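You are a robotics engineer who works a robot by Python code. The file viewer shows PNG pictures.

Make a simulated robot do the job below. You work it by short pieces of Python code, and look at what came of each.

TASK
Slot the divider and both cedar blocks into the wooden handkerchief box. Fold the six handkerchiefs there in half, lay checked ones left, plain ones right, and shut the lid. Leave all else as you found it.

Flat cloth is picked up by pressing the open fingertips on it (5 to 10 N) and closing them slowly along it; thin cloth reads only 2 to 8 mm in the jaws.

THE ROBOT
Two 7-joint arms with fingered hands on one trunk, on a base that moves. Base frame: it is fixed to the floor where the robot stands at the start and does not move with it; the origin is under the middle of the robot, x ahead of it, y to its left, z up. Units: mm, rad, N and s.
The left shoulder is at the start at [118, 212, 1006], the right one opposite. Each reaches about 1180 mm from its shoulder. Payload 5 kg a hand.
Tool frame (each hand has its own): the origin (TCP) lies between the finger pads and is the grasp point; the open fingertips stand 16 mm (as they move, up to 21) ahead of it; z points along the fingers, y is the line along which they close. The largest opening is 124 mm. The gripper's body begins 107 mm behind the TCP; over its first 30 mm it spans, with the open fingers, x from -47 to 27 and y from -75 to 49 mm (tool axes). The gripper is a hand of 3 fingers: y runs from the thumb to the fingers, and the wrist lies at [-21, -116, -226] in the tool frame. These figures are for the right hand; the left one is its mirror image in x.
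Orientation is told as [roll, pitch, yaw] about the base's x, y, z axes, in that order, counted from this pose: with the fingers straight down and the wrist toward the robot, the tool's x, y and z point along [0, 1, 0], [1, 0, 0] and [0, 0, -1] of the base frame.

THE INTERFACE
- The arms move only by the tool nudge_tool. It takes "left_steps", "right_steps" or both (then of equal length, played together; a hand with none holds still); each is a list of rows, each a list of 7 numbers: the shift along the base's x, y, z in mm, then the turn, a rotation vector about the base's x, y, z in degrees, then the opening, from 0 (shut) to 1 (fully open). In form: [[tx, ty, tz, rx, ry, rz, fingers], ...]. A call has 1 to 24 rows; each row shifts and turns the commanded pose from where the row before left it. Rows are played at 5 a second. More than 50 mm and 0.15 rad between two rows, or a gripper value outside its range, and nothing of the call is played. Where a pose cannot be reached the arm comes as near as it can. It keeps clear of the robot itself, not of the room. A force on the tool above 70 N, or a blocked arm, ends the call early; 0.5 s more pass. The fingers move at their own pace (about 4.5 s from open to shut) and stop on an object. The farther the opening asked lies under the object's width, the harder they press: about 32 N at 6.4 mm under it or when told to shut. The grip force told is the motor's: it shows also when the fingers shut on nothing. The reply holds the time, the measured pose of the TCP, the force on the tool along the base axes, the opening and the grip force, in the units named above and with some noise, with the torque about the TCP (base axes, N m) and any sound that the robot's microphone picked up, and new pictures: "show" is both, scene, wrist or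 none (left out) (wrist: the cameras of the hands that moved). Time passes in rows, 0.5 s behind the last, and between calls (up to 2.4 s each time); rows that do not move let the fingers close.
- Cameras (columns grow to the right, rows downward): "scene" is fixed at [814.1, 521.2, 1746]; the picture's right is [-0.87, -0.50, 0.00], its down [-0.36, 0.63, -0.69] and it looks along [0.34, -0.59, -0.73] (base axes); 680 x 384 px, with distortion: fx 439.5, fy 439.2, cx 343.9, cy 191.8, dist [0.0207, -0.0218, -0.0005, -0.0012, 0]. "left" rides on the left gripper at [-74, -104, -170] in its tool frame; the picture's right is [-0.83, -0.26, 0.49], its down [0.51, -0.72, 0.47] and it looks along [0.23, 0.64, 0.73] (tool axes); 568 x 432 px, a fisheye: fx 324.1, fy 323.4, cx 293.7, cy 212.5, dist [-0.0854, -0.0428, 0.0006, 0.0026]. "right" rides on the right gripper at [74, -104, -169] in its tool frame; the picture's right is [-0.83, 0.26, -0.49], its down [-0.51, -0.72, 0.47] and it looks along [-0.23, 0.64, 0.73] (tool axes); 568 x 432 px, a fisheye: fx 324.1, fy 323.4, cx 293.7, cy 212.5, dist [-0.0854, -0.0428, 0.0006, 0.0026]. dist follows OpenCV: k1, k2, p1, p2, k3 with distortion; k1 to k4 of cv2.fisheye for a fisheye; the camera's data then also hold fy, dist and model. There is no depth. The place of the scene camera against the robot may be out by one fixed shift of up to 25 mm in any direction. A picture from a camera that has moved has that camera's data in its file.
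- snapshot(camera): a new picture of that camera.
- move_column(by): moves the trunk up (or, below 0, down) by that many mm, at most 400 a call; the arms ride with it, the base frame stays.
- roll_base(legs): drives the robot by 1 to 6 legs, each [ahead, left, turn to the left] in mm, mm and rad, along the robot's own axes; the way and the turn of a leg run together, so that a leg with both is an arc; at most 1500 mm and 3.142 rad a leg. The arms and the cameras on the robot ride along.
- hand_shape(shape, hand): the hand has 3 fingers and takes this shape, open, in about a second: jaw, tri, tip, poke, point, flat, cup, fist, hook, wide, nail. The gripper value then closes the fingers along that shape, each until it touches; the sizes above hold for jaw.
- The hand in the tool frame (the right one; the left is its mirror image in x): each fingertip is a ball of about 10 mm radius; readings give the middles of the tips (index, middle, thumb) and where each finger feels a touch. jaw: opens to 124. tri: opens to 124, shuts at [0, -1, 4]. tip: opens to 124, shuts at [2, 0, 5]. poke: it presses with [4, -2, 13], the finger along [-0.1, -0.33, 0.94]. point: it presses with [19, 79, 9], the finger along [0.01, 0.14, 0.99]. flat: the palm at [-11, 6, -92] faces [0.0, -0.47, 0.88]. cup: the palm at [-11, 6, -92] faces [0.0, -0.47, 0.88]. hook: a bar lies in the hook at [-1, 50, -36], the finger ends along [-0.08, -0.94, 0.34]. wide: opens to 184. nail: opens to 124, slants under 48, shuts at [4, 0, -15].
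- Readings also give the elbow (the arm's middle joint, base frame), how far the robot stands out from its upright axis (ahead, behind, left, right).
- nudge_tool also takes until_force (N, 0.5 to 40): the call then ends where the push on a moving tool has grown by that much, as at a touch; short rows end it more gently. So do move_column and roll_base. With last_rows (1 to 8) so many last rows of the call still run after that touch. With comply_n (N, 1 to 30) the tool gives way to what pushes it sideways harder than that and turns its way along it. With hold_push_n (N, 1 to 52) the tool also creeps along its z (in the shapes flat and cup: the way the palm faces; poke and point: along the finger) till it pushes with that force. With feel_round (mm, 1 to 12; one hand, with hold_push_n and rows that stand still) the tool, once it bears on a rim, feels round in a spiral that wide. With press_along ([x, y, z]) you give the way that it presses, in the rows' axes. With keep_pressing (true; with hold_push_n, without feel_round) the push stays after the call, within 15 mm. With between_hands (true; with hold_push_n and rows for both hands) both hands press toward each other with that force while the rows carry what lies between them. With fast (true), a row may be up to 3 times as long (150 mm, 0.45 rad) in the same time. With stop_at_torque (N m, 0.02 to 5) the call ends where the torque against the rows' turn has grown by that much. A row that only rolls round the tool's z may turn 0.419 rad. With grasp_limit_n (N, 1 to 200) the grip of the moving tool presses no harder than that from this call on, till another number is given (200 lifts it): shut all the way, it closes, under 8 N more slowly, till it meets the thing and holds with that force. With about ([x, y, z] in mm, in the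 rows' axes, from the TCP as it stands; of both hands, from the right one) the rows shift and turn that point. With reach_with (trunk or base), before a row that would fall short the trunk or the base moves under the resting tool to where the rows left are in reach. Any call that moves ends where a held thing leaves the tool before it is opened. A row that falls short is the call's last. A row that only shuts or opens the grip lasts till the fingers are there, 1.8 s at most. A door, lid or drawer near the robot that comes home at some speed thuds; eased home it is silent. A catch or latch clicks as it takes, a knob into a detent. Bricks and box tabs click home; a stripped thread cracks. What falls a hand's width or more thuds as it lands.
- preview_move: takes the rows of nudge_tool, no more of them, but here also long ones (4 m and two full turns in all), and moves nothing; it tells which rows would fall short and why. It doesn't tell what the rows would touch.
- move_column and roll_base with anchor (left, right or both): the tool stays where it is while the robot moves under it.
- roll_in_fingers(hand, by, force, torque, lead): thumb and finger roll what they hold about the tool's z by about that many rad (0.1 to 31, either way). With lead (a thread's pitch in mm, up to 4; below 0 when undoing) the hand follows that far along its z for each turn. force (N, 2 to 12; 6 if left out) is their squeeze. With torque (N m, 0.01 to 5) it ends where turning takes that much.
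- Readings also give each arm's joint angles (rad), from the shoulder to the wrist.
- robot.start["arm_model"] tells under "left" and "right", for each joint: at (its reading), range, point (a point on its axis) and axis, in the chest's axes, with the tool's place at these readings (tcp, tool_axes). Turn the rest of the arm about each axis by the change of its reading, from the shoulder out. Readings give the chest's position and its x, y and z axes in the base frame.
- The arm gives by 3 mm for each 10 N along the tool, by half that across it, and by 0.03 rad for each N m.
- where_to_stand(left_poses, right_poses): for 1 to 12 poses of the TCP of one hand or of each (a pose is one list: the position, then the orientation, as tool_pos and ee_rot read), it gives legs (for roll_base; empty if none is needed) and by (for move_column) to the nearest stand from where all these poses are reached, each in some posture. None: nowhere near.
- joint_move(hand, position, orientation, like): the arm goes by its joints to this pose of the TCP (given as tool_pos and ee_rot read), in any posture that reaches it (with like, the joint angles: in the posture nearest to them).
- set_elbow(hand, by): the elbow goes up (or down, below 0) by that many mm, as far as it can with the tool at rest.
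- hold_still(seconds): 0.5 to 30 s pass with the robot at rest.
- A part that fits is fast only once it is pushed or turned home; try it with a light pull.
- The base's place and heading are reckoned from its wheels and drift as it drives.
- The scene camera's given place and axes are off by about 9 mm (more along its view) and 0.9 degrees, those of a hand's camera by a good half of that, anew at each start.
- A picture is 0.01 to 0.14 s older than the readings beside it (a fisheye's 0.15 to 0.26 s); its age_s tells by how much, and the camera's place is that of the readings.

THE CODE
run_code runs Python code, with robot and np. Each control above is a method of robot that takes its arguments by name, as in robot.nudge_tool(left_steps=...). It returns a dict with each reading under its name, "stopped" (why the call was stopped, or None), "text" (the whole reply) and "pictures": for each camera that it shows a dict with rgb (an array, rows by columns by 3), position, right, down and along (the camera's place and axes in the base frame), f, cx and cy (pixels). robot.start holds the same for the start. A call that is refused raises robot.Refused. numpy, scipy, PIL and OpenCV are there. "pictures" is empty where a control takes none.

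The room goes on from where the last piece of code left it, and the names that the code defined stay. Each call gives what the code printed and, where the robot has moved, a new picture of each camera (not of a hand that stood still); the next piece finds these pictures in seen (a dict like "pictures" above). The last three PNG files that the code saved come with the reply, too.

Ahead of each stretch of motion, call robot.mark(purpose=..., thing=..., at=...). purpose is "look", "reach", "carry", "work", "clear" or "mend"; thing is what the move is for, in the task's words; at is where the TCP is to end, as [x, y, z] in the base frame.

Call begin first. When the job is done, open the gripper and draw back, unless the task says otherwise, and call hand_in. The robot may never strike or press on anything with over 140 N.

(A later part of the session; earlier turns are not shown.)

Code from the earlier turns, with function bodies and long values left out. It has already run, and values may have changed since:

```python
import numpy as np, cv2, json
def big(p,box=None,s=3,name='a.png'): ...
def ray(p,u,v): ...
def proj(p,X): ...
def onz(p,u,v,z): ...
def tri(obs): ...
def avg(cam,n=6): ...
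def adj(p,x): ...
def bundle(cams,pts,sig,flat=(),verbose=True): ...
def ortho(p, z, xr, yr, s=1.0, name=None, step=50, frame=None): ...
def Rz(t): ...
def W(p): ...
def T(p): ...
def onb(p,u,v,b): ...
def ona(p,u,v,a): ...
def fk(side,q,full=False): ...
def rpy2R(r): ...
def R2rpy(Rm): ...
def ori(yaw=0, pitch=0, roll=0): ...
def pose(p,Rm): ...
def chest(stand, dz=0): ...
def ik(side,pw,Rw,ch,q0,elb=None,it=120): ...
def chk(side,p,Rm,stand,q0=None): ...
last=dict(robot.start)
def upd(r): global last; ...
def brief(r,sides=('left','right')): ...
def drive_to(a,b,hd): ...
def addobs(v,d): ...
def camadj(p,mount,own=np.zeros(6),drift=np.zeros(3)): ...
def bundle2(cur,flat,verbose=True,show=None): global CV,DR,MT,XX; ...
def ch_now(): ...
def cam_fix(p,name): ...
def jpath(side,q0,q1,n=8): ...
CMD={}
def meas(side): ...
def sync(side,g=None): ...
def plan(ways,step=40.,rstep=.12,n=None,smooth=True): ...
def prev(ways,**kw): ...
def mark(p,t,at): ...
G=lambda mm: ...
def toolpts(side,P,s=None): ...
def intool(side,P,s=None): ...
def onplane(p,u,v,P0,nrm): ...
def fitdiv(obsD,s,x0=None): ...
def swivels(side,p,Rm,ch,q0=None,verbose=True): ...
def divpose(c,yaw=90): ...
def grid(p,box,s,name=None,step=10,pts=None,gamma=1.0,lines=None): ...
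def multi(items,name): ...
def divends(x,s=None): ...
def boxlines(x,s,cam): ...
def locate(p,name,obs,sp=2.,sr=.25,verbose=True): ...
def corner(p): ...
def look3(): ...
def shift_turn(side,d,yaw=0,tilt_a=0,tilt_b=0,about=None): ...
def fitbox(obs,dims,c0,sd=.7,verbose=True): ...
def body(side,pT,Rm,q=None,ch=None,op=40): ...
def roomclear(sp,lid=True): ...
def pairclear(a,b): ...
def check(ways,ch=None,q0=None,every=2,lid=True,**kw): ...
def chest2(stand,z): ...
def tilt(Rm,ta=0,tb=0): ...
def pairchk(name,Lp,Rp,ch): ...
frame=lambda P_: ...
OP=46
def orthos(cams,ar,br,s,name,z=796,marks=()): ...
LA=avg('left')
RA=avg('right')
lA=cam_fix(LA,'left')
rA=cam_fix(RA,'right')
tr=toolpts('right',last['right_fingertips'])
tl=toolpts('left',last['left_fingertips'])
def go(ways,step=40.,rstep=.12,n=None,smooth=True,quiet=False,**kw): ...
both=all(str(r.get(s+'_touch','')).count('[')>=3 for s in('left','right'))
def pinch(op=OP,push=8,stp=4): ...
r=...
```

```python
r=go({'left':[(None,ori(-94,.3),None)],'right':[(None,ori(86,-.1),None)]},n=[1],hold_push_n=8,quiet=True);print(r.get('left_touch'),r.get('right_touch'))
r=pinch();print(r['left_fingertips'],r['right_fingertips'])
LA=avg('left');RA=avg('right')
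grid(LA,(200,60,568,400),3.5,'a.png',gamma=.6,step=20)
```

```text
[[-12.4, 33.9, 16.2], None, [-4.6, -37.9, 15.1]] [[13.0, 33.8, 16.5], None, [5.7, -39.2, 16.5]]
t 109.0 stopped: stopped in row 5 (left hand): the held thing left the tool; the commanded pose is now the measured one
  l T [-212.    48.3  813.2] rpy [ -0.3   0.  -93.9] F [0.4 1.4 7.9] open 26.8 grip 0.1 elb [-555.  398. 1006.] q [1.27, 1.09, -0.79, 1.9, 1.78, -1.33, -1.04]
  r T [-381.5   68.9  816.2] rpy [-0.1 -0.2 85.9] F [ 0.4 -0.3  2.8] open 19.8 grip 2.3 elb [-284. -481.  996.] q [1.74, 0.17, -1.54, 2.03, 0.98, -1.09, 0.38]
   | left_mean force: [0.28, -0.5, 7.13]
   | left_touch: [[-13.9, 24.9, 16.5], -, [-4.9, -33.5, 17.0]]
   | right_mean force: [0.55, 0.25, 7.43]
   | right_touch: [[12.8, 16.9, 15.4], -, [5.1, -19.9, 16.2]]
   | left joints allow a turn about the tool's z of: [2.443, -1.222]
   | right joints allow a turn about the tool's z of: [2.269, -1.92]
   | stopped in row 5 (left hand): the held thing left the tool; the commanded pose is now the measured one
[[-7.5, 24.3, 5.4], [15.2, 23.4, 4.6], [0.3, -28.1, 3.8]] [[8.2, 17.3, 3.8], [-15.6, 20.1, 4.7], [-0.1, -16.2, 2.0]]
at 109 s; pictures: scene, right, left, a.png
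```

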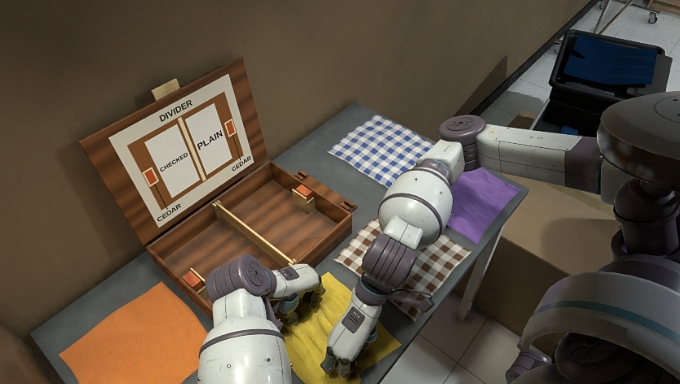

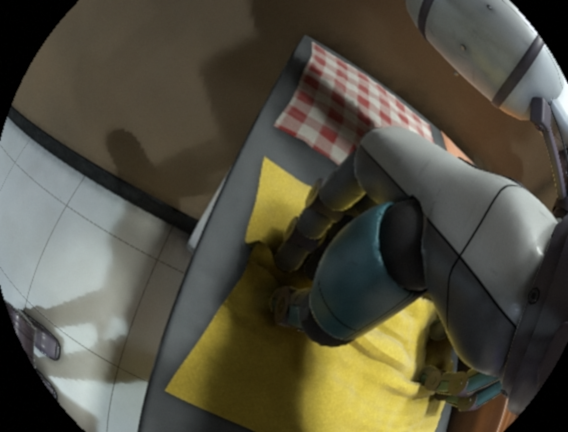

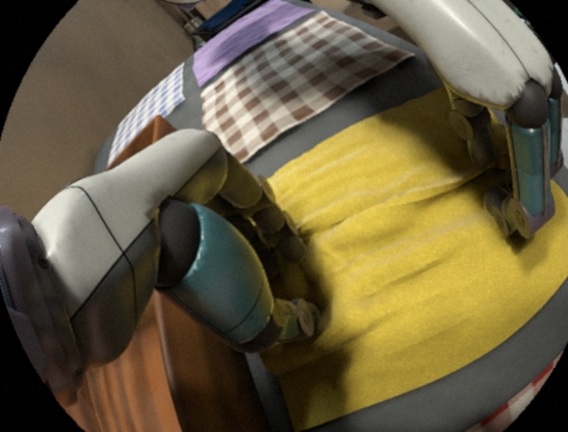

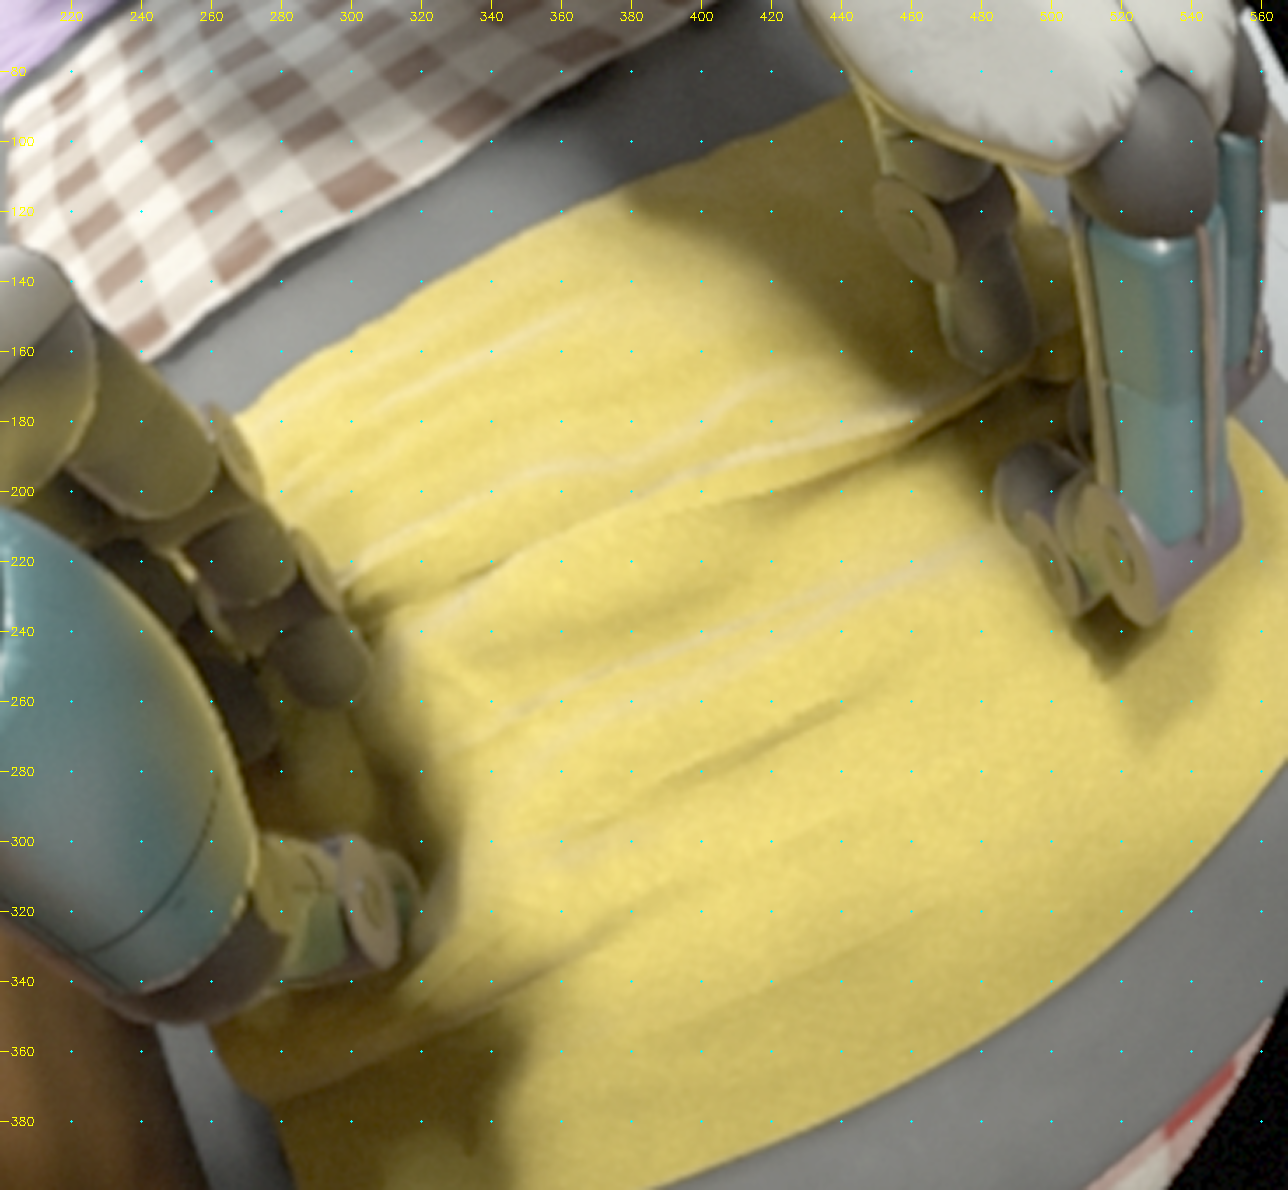

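```python
r=go({'left':[(None,None,0)],'right':[(None,None,0)]},n=[4],hold_push_n=8);print(r['left_fingertips'],r['right_fingertips'])
LA=avg('left');RA=avg('right')
grid(LA,(200,60,568,400),3.5,'a.png',gamma=.6,step=20)
grid(RA,(150,130,480,432),3.5,'b.png',gamma=.6,step=20)
```

```text
t 112.6 stopped: None
  l T [-212.9   47.   812.5] rpy [ -0.2  -0.1 -93.9] F [-0.9 -0.7  7.5] open 0.0 grip 31.8 elb [-556.  397. 1005.] q [1.27, 1.09, -0.79, 1.9, 1.78, -1.33, -1.04]
  r T [-384.5   68.8  815.2] rpy [ 0.2 -0.3 86. ] F [-5.4 -0.6  8.9] open 0.0 grip 31.9 elb [-285. -481.  994.] q [1.74, 0.17, -1.54, 2.03, 0.99, -1.09, 0.38]
   | left_mean force: [-0.69, -0.38, 6.91]
   | right_mean force: [-3.64, 0.25, 8.46]
   | left joints allow a turn about the tool's z of: [2.443, -1.222]
   | right joints allow a turn about the tool's z of: [2.269, -1.92]
[[-5.7, 7.0, 3.9], [15.6, 14.0, 3.4], [6.0, -0.5, 0.4]] [[10.0, 4.2, 3.0], [-16.3, 8.0, 3.9], [-1.9, 7.1, -2.9]]
at 113 s; pictures: scene, right, left, a.png, b.png
```

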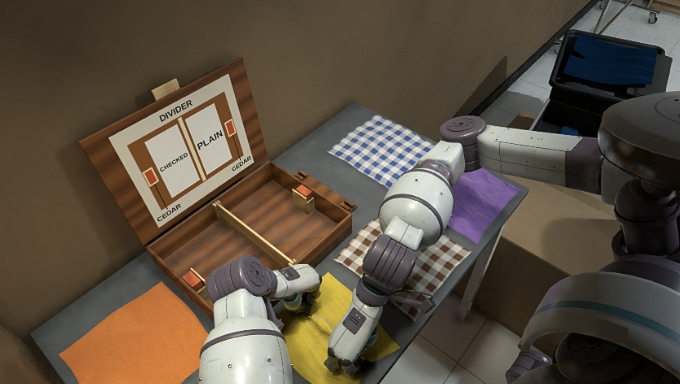

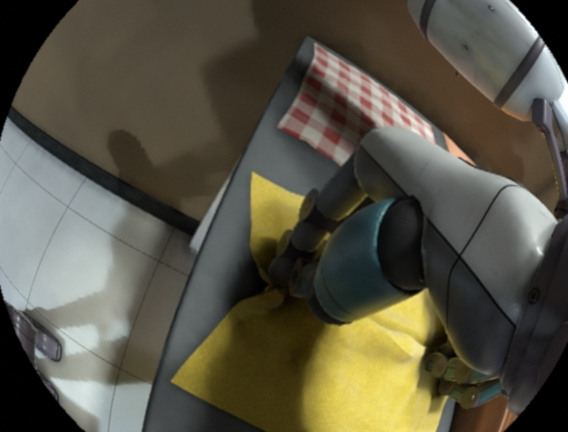

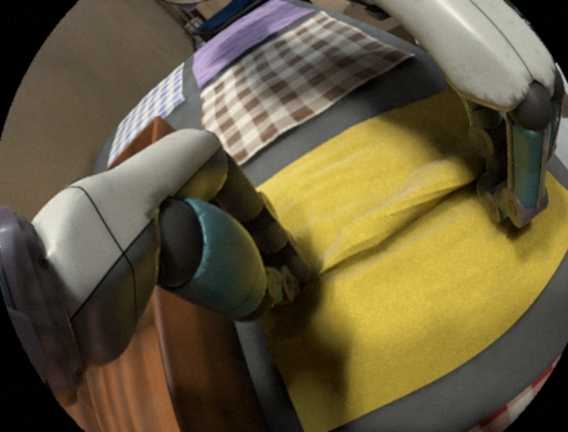

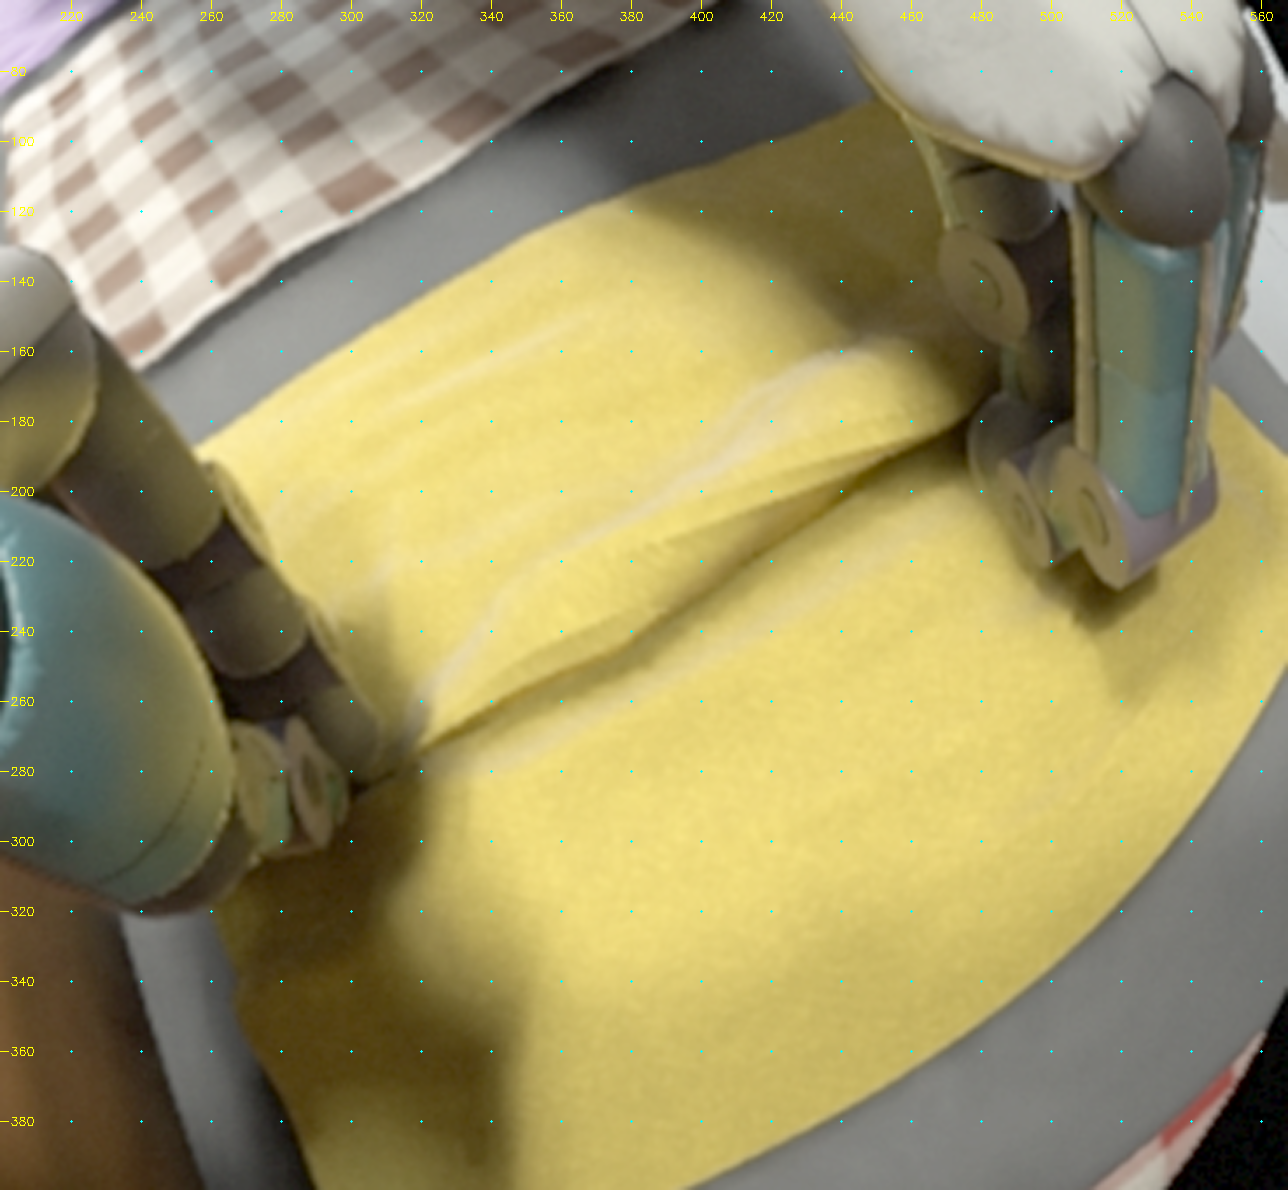

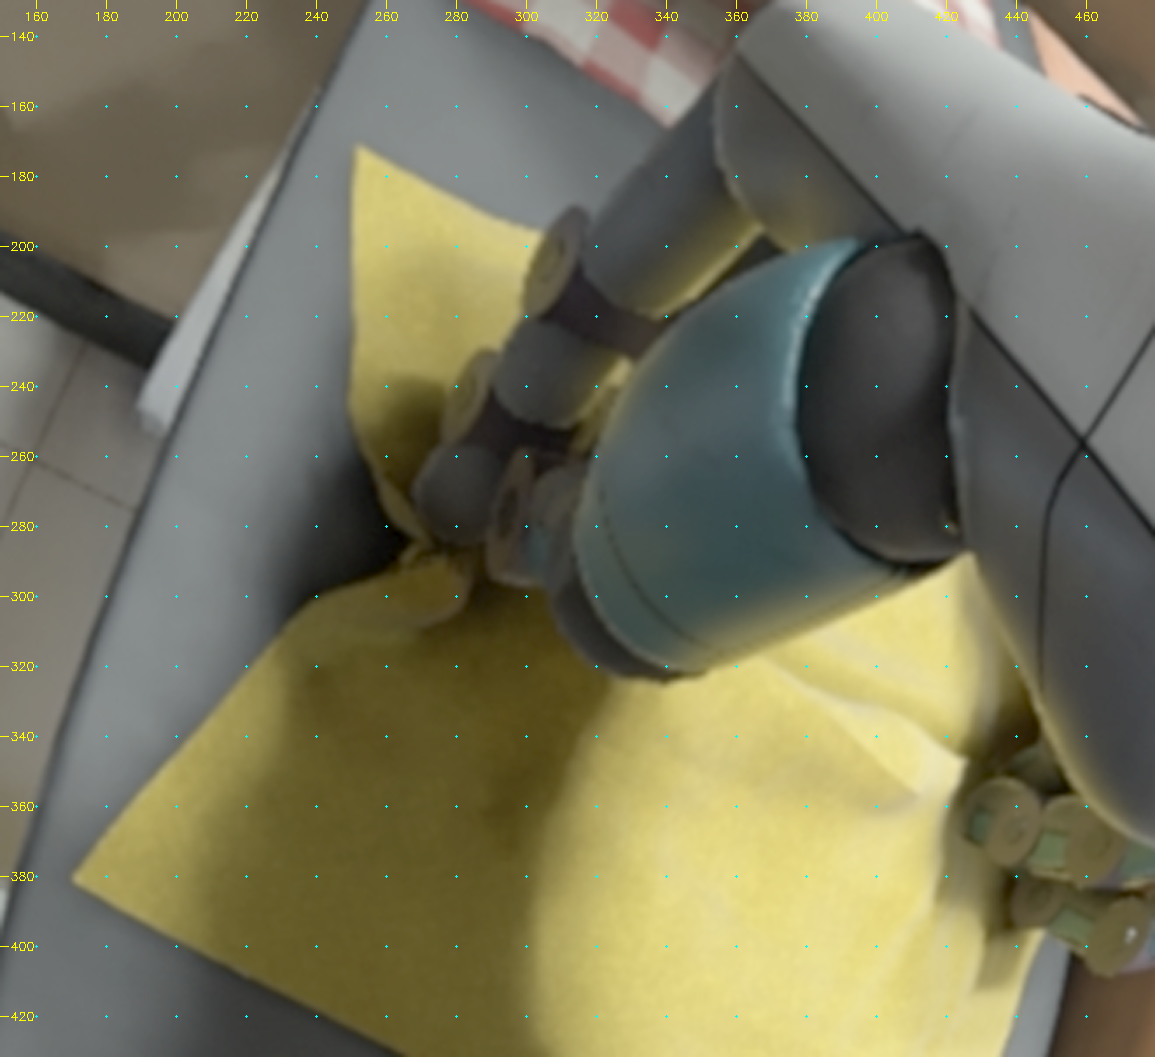

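```python
sync('left',0);sync('right',0)
r=go({'left':[([-212,47,850],ori(-94),0)],'right':[([-382,68,853],ori(86),0)]},step=8);print(r['left_fingertips'],r['right_fingertips'])
LA=avg('left');RA=avg('right')
grid(LA,(200,60,568,432),3.2,'a.png',gamma=.6,step=20)
grid(RA,(150,130,480,432),3.5,'b.png',gamma=.6,step=20)
```

```text
t 113.7 stopped: stopped in row 4 (right hand): the held thing left the tool; the commanded pose is now the measured one
  l T [-211.6   48.   835.3] rpy [ -0.3   0.  -94. ] F [ 0.2  0.  -0.4] open 0.0 grip 32.2 elb [-552.  399. 1012.] q [1.29, 1.09, -0.78, 1.92, 1.8, -1.36, -1.02]
  r T [-379.1   68.6  838.6] rpy [-0.1 -0.1 85.9] F [-0.1 -0.3  0. ] open 0.0 grip 31.6 elb [-280. -480. 1007.] q [1.76, 0.17, -1.51, 2.04, 1.02, -1.12, 0.38]
   | left joints allow a turn about the tool's z of: [2.443, -1.222]
   | right joints allow a turn about the tool's z of: [2.269, -1.92]
   | stopped in row 4 (right hand): the held thing left the tool; the commanded pose is now the measured one
[[-5.7, 7.0, 3.9], [15.6, 14.0, 3.4], [6.1, 0.1, 1.1]] [[9.3, 4.2, 2.5], [-17.0, 7.8, 2.3], [-3.2, 7.0, -3.3]]
at 114 s; pictures: scene, right, left, a.png, b.png
```

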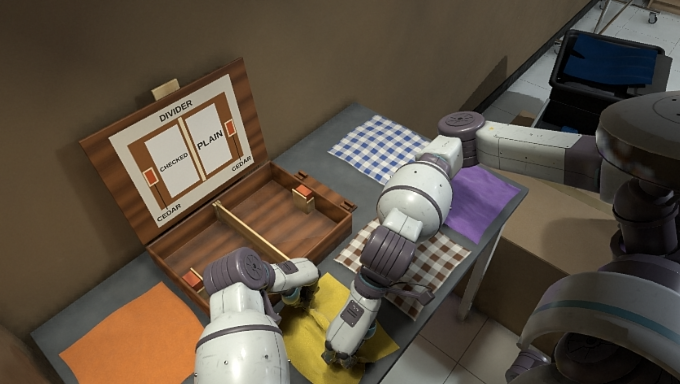

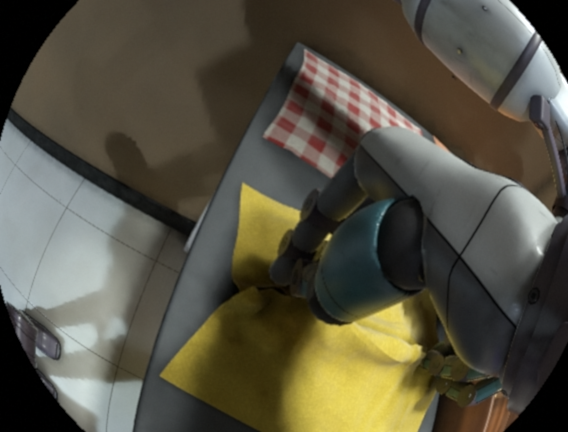

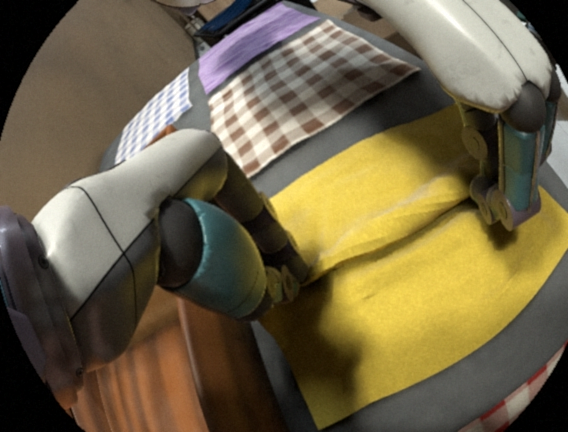

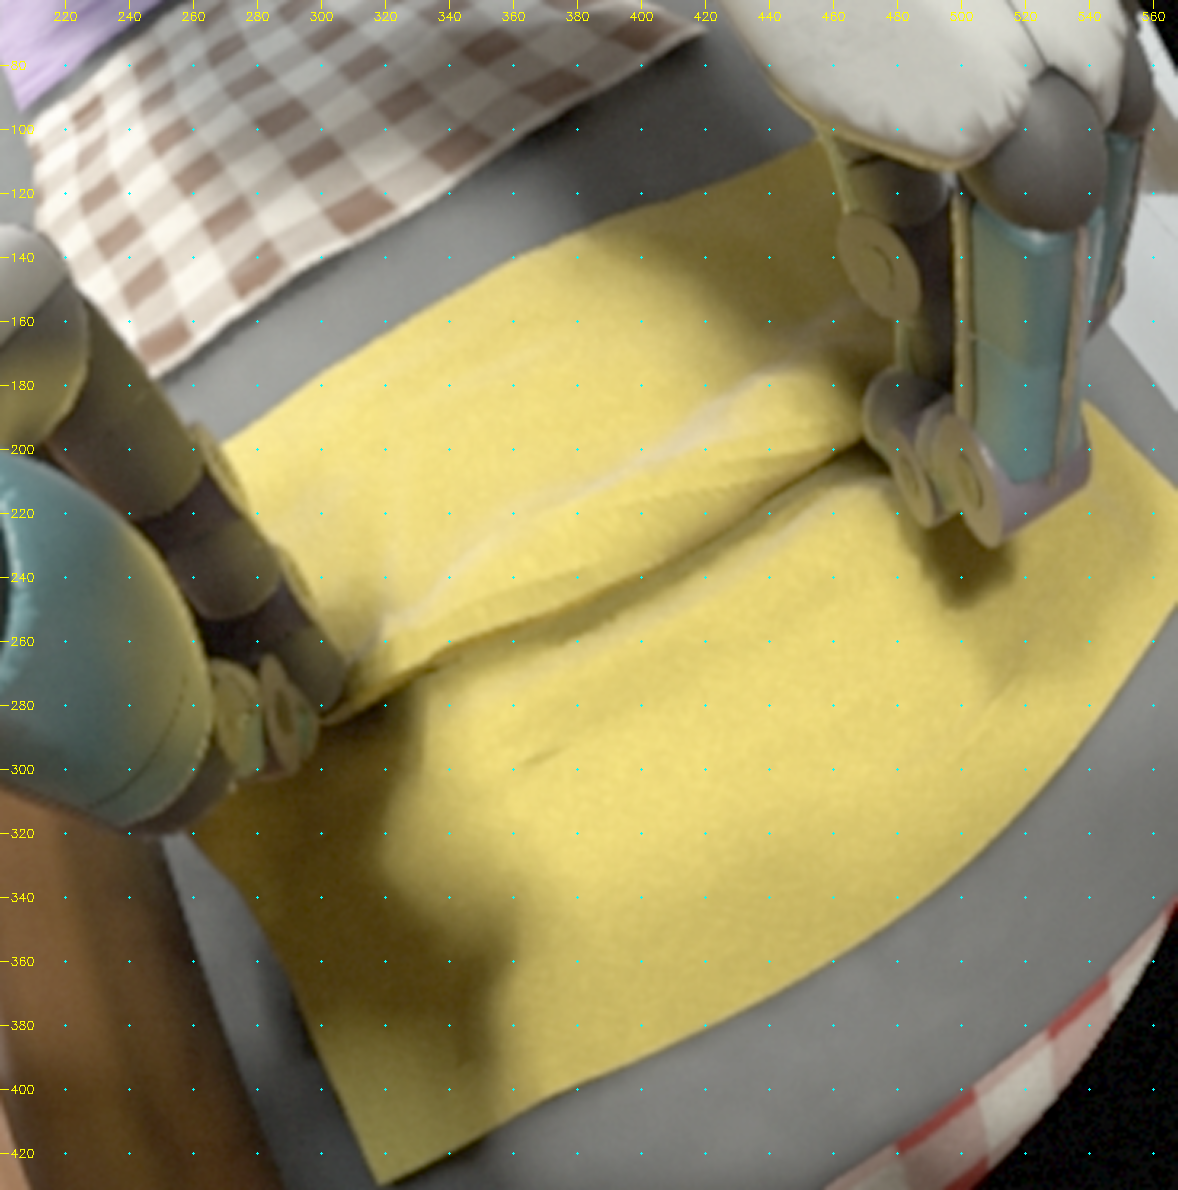

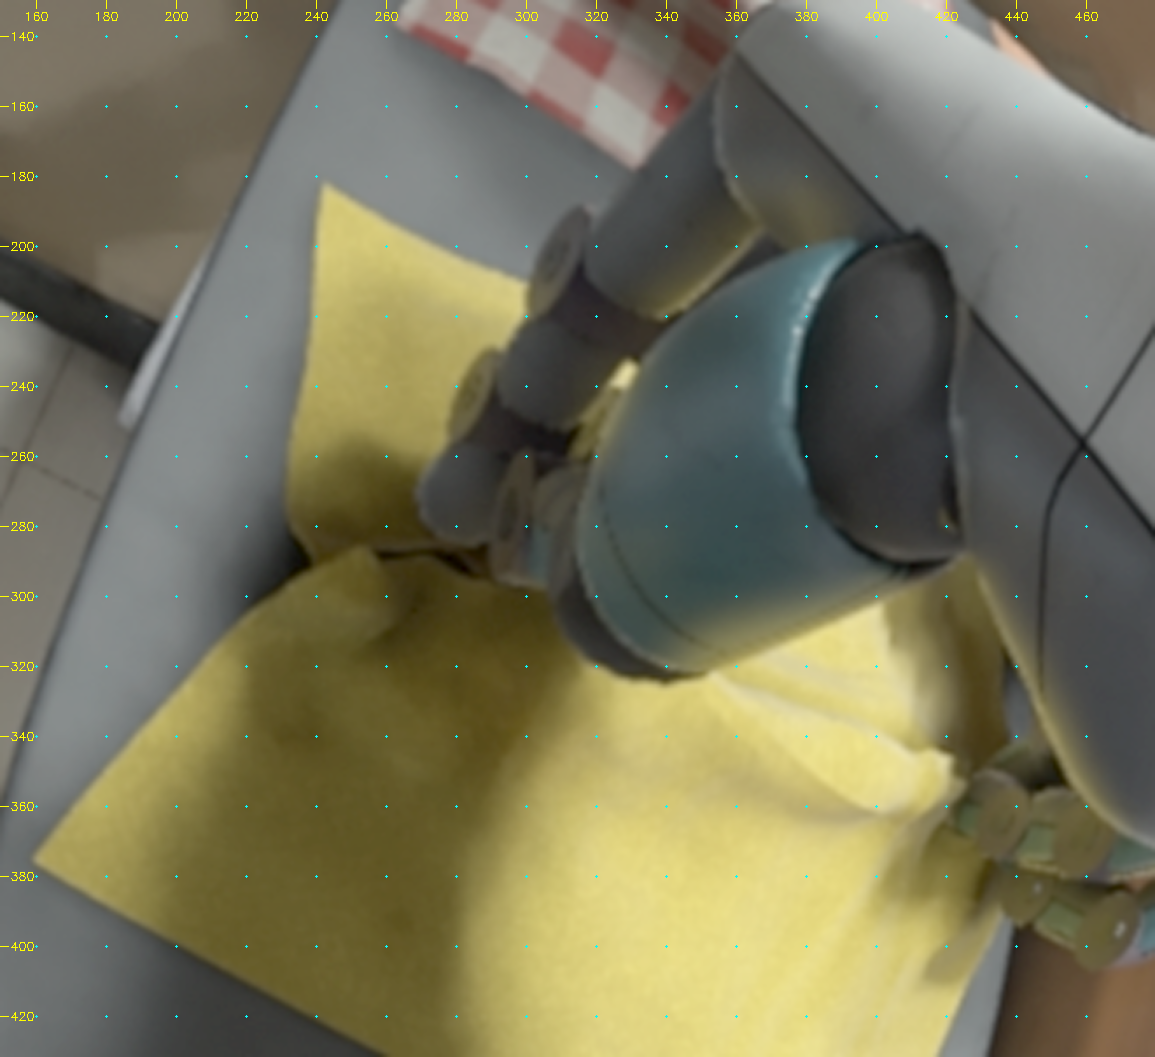

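```python
mark('mend','plain yellow handkerchief',[-381,66,817])
r=go({'right':[(None,None,G(44))]},n=[2]);print(r['right_fingertips'])
LA=avg('left');RA=avg('right');SA=avg('scene')
grid(LA,(380,90,568,290),6,'a.png',gamma=.6,step=20)
grid(RA,(190,200,480,432),4.5,'b.png',gamma=.55,step=20)
grid(SA,(270,255,410,384),8,'c.png',gamma=.6,step=20)
```

```text
t 115.4 stopped: None
  r T [-379.1   68.5  838.7] rpy [-0.1 -0.1 85.9] F [ 0.1 -0.1  0. ] open 44.8 grip 0.1 elb [-280. -480. 1007.] q [1.76, 0.17, -1.51, 2.04, 1.02, -1.12, 0.38]
   | left_mean force: [0.22, 0.0, -0.23]
   | right_mean force: [0.0, -0.02, 0.1]
   | right joints allow a turn about the tool's z of: [2.269, -1.92]
[[8.3, 31.8, 5.1], [-16.3, 31.6, 5.3], [0.0, -33.0, 3.8]]
at 115 s; pictures: scene, right, a.png, b.png, c.png
```

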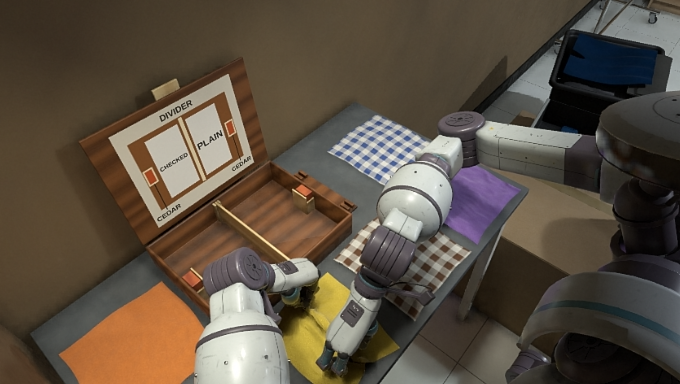

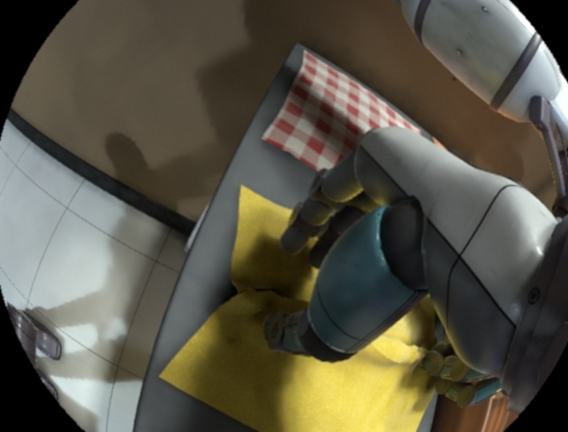

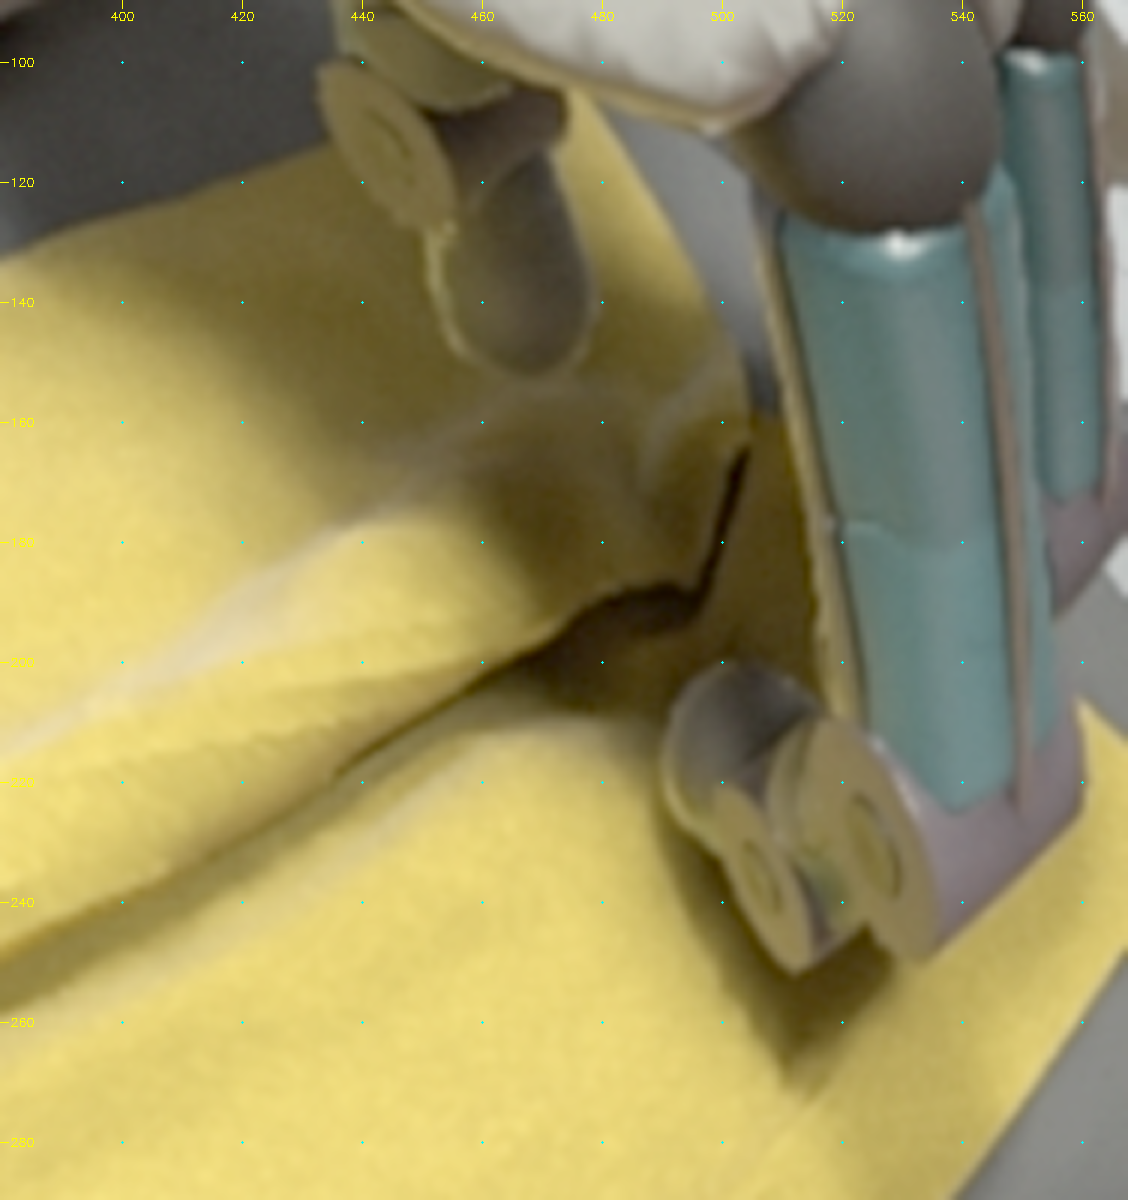

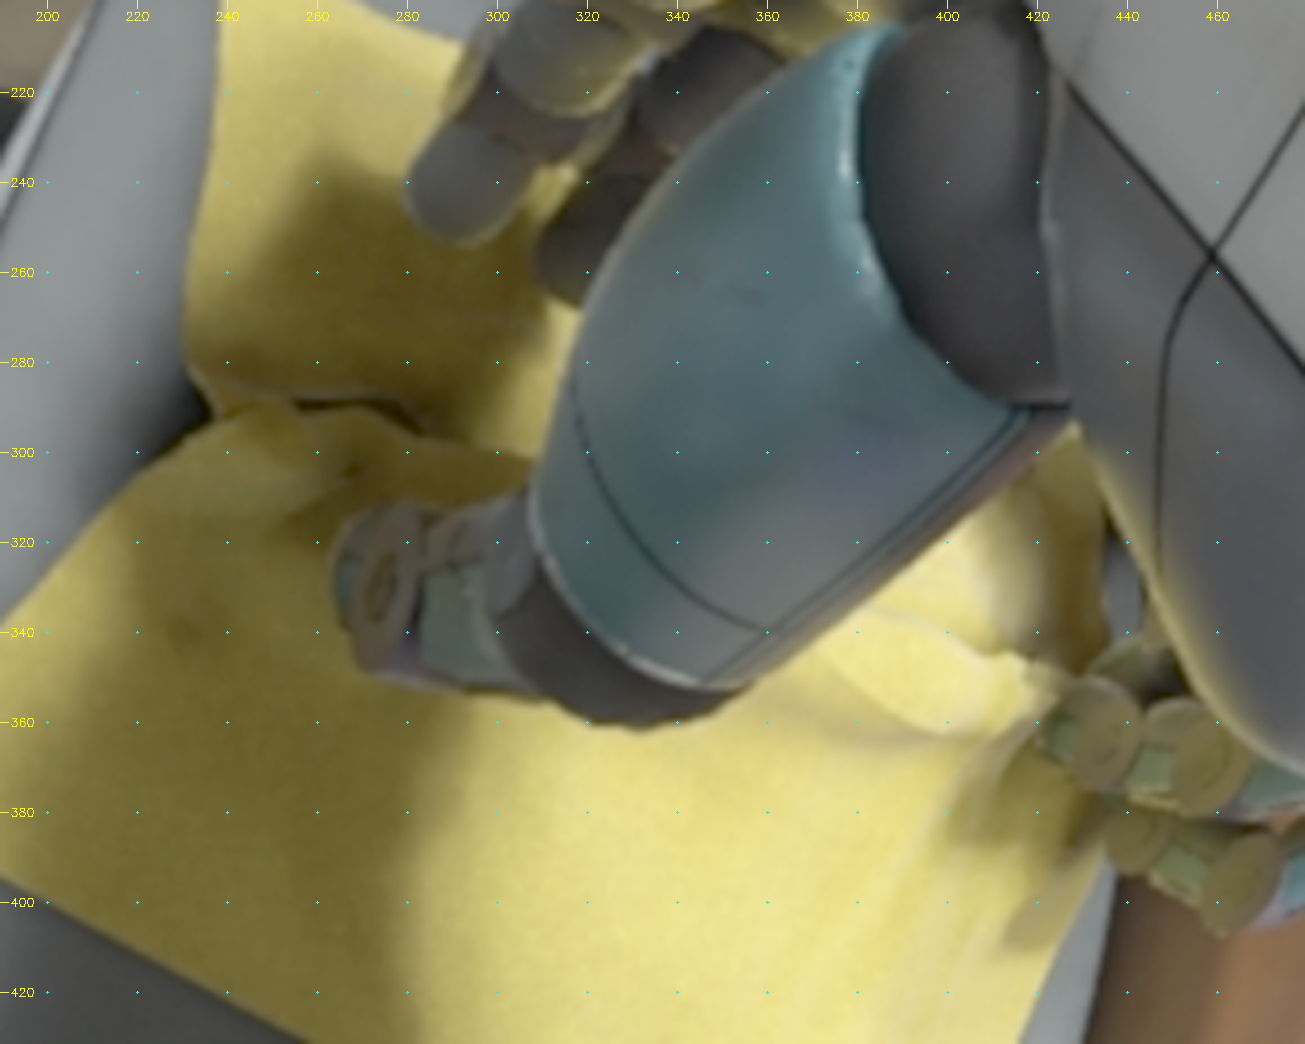

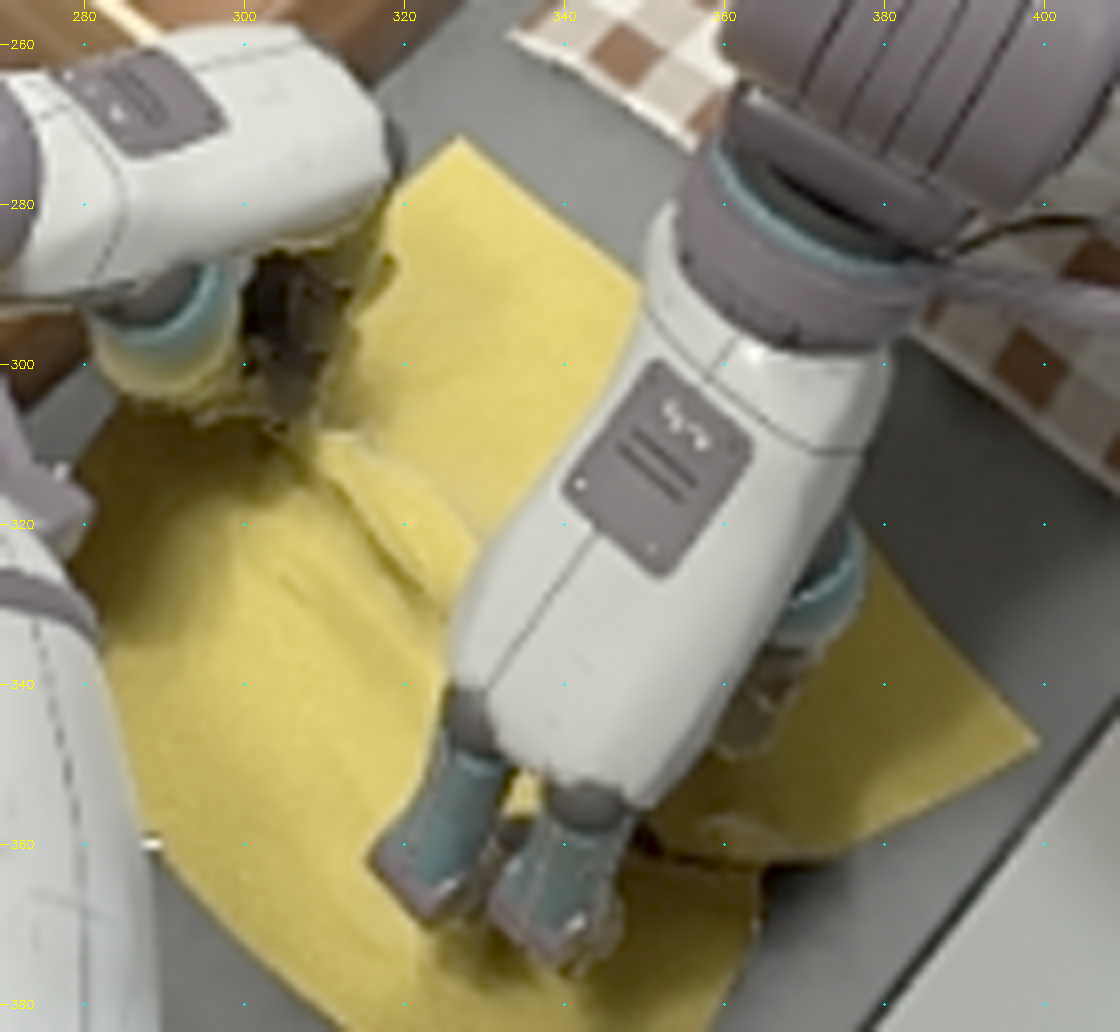

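```python
r=go({'right':[([-380,68,820],ori(86,0),G(44))]},step=7,quiet=True)
r=go({'right':[(None,None,None)]},n=[4],hold_push_n=6);print(r['right_wrist_torque'])
r=go({'right':[(None,None,0)]},n=[8],hold_push_n=6,grasp_limit_n=7.5);print(r['right_fingertips'])
LA=avg('left');RA=avg('right');SA=avg('scene')
grid(LA,(380,90,568,290),6,'a.png',gamma=.6,step=20)
grid(RA,(190,200,480,432),4.5,'b.png',gamma=.55,step=20)
```

```text
t 117.7 stopped: None
  r T [-379.4   68.6  817.3] rpy [-0.1 -0.3 85.8] F [1.6 0.5 7.3] open 43.4 grip 0.1 elb [-286. -483.  993.] q [1.73, 0.17, -1.53, 2.03, 0.98, -1.1, 0.37]
   | left_mean force: [0.29, -0.02, -0.23]
   | right_mean force: [0.35, -0.07, 4.32]
   | right_touch: [[13.9, 32.3, 15.5], -, [5.1, -38.1, 15.4]]
   | right joints allow a turn about the tool's z of: [2.443, -1.745]
[0.19, 0.03, -0.01]
t 121.7 stopped: None
  r T [-379.6   69.   816.3] rpy [-0.3 -0.3 86. ] F [0.4 2.4 6.7] open 7.4 grip 8.3 elb [-286. -482.  993.] q [1.73, 0.17, -1.53, 2.03, 0.98, -1.1, 0.37]
   | left_mean force: [0.29, 0.08, -0.23]
   | right_mean force: [0.38, 2.42, 5.41]
   | right joints allow a turn about the tool's z of: [2.443, -1.745]
[[8.9, 14.5, 4.2], [-15.1, 2.6, 4.2], [1.5, -11.2, 2.2]]
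at 122 s; pictures: scene, right, a.png, b.png
```

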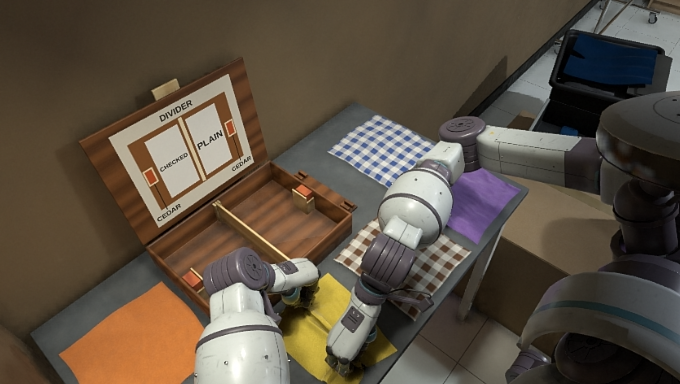

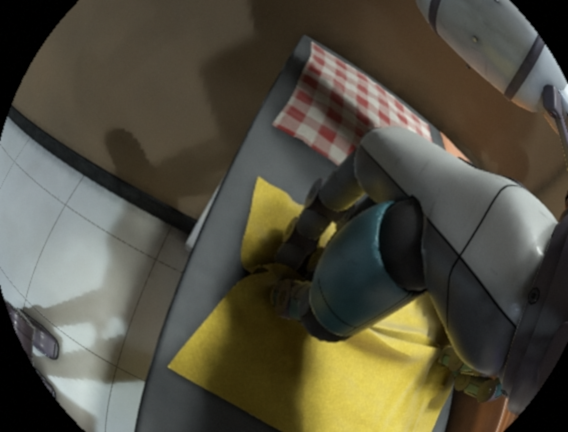

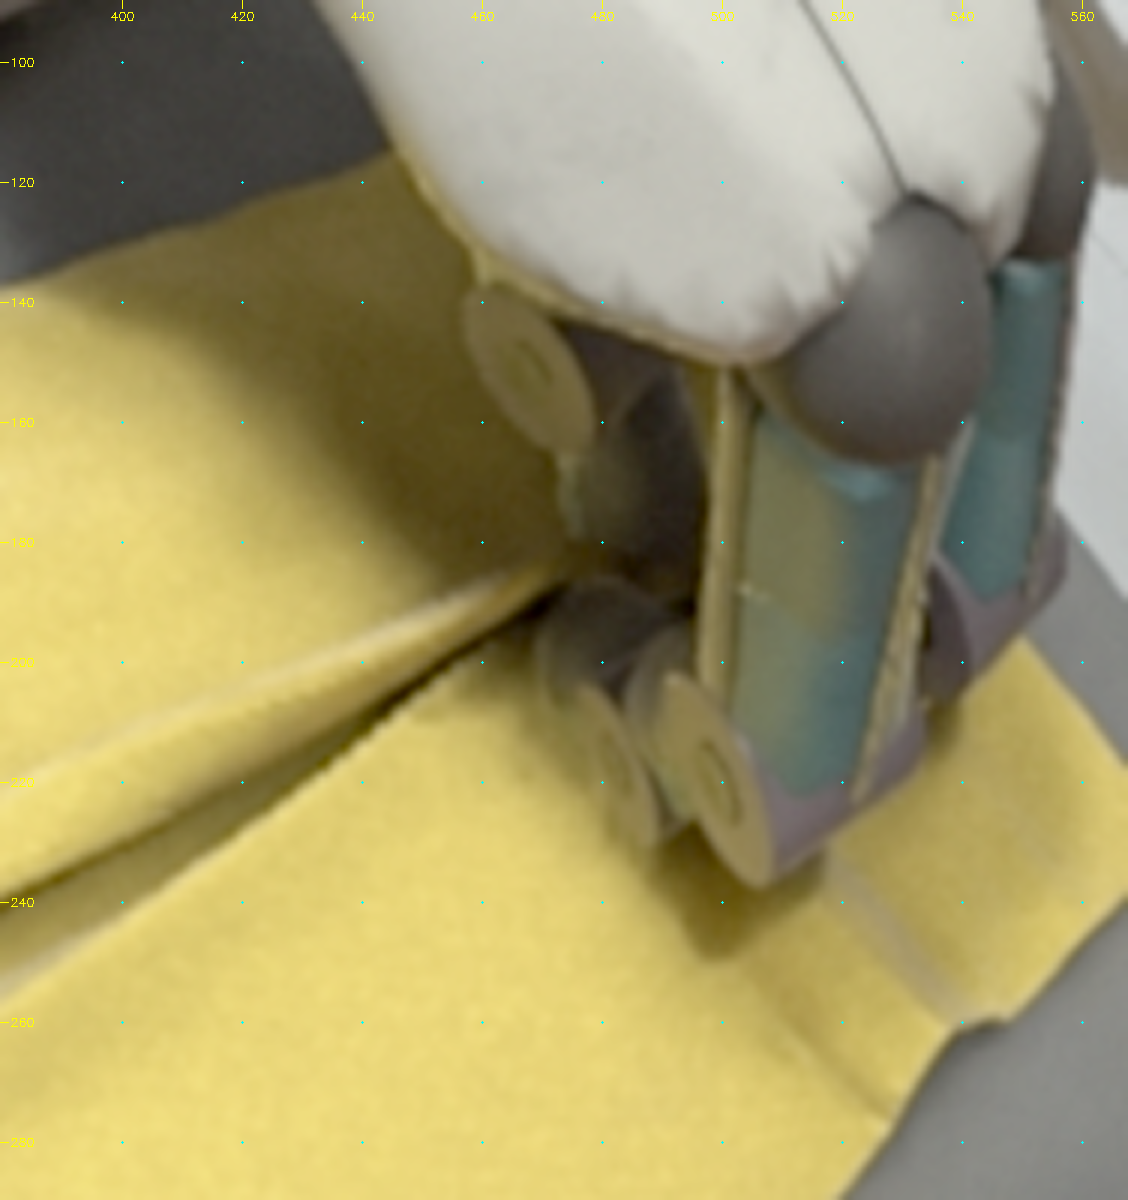

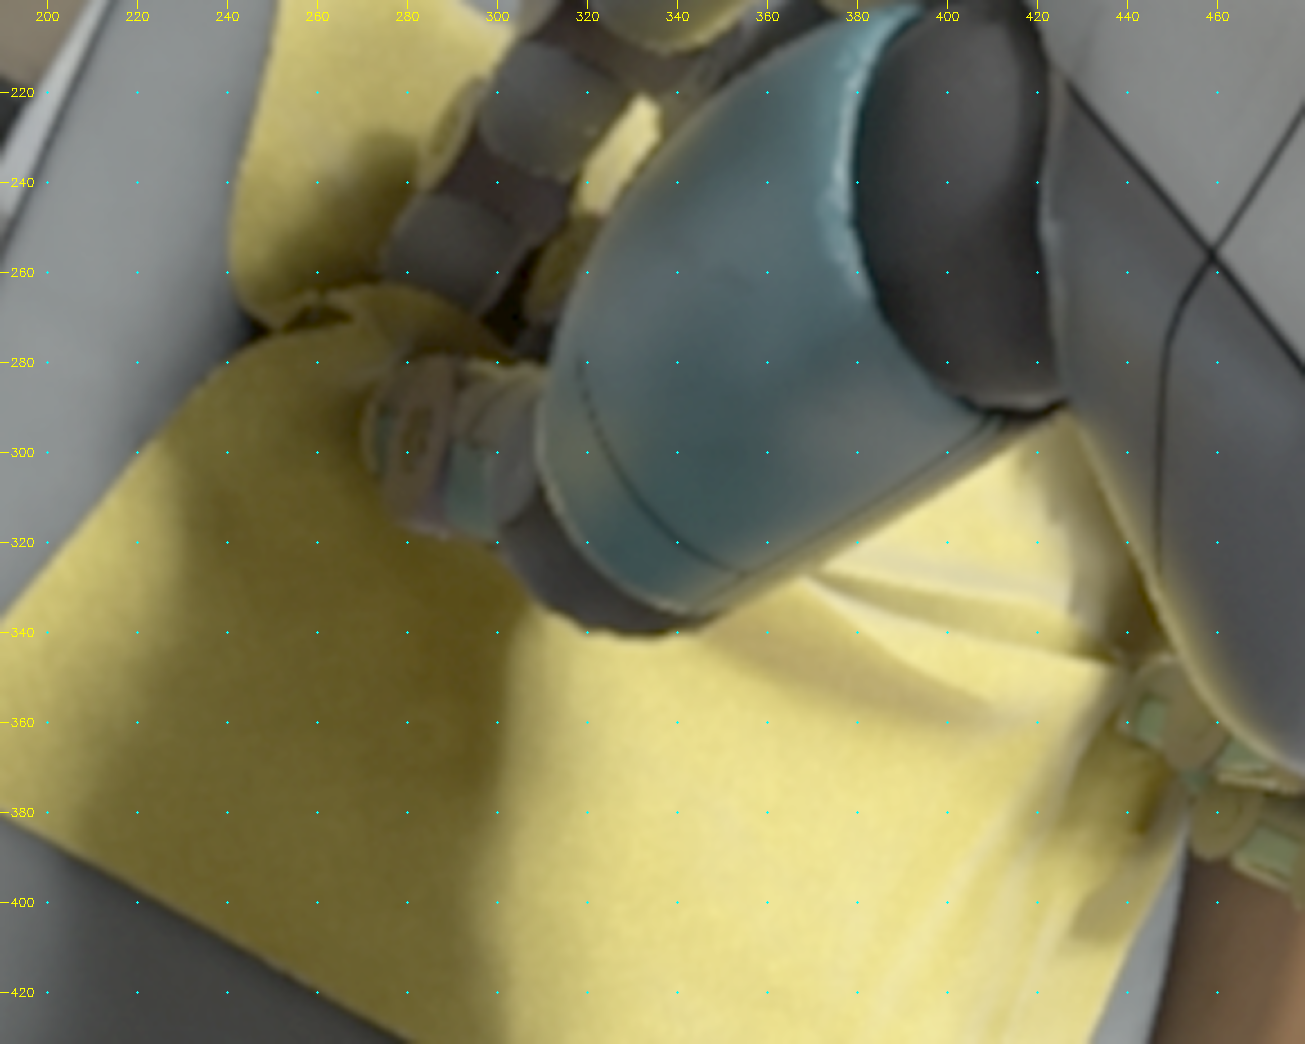

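```python
mark('work','plain yellow handkerchief',[-380,68,945])
r=go({'right':[([-381,68,838],None,0)]},step=7,quiet=True);print(r['stopped'],r['right_opening'],r['right_fingertips'])
if not r['stopped']:
    r=go({'left':[([-211,48,885],None,0)],'right':[([-381,68,888],None,0)]},step=12);print(r['left_fingertips'],r['right_fingertips'])
LA=avg('left');RA=avg('right');SA=avg('scene')
grid(LA,(200,60,568,432),3.2,'a.png',gamma=.6,step=20)
grid(RA,(150,130,480,432),3.5,'b.png',gamma=.6,step=20)
```

```text
None 6.8 [[8.9, 14.5, 4.2], [-15.1, 2.6, 4.2], [2.2, -10.1, 1.6]]
t 124.5 stopped: None
  l T [-211.4   48.3  884.4] rpy [ -0.3  -0.1 -94. ] F [ 0.3  0.5 -0.3] open 0.0 grip 31.9 elb [-545.  401. 1025.] q [1.35, 1.1, -0.74, 1.93, 1.84, -1.42, -0.96]
  r T [-380.5   67.8  887.1] rpy [-0.1 -0.1 85.9] F [ 0.4 -0.   0.2] open 6.7 grip 7.1 elb [-271. -474. 1032.] q [1.81, 0.16, -1.45, 2.06, 1.09, -1.17, 0.4]
   | left joints allow a turn about the tool's z of: [2.443, -1.222]
   | right joints allow a turn about the tool's z of: [2.443, -1.92]
[[-5.7, 7.0, 3.9], [15.6, 14.0, 3.4], [6.1, 0.1, 1.1]] [[8.9, 14.5, 4.2], [-14.9, 0.9, 4.3], [2.2, -10.1, 1.6]]
at 125 s; pictures: scene, right, left, a.png, b.png
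```

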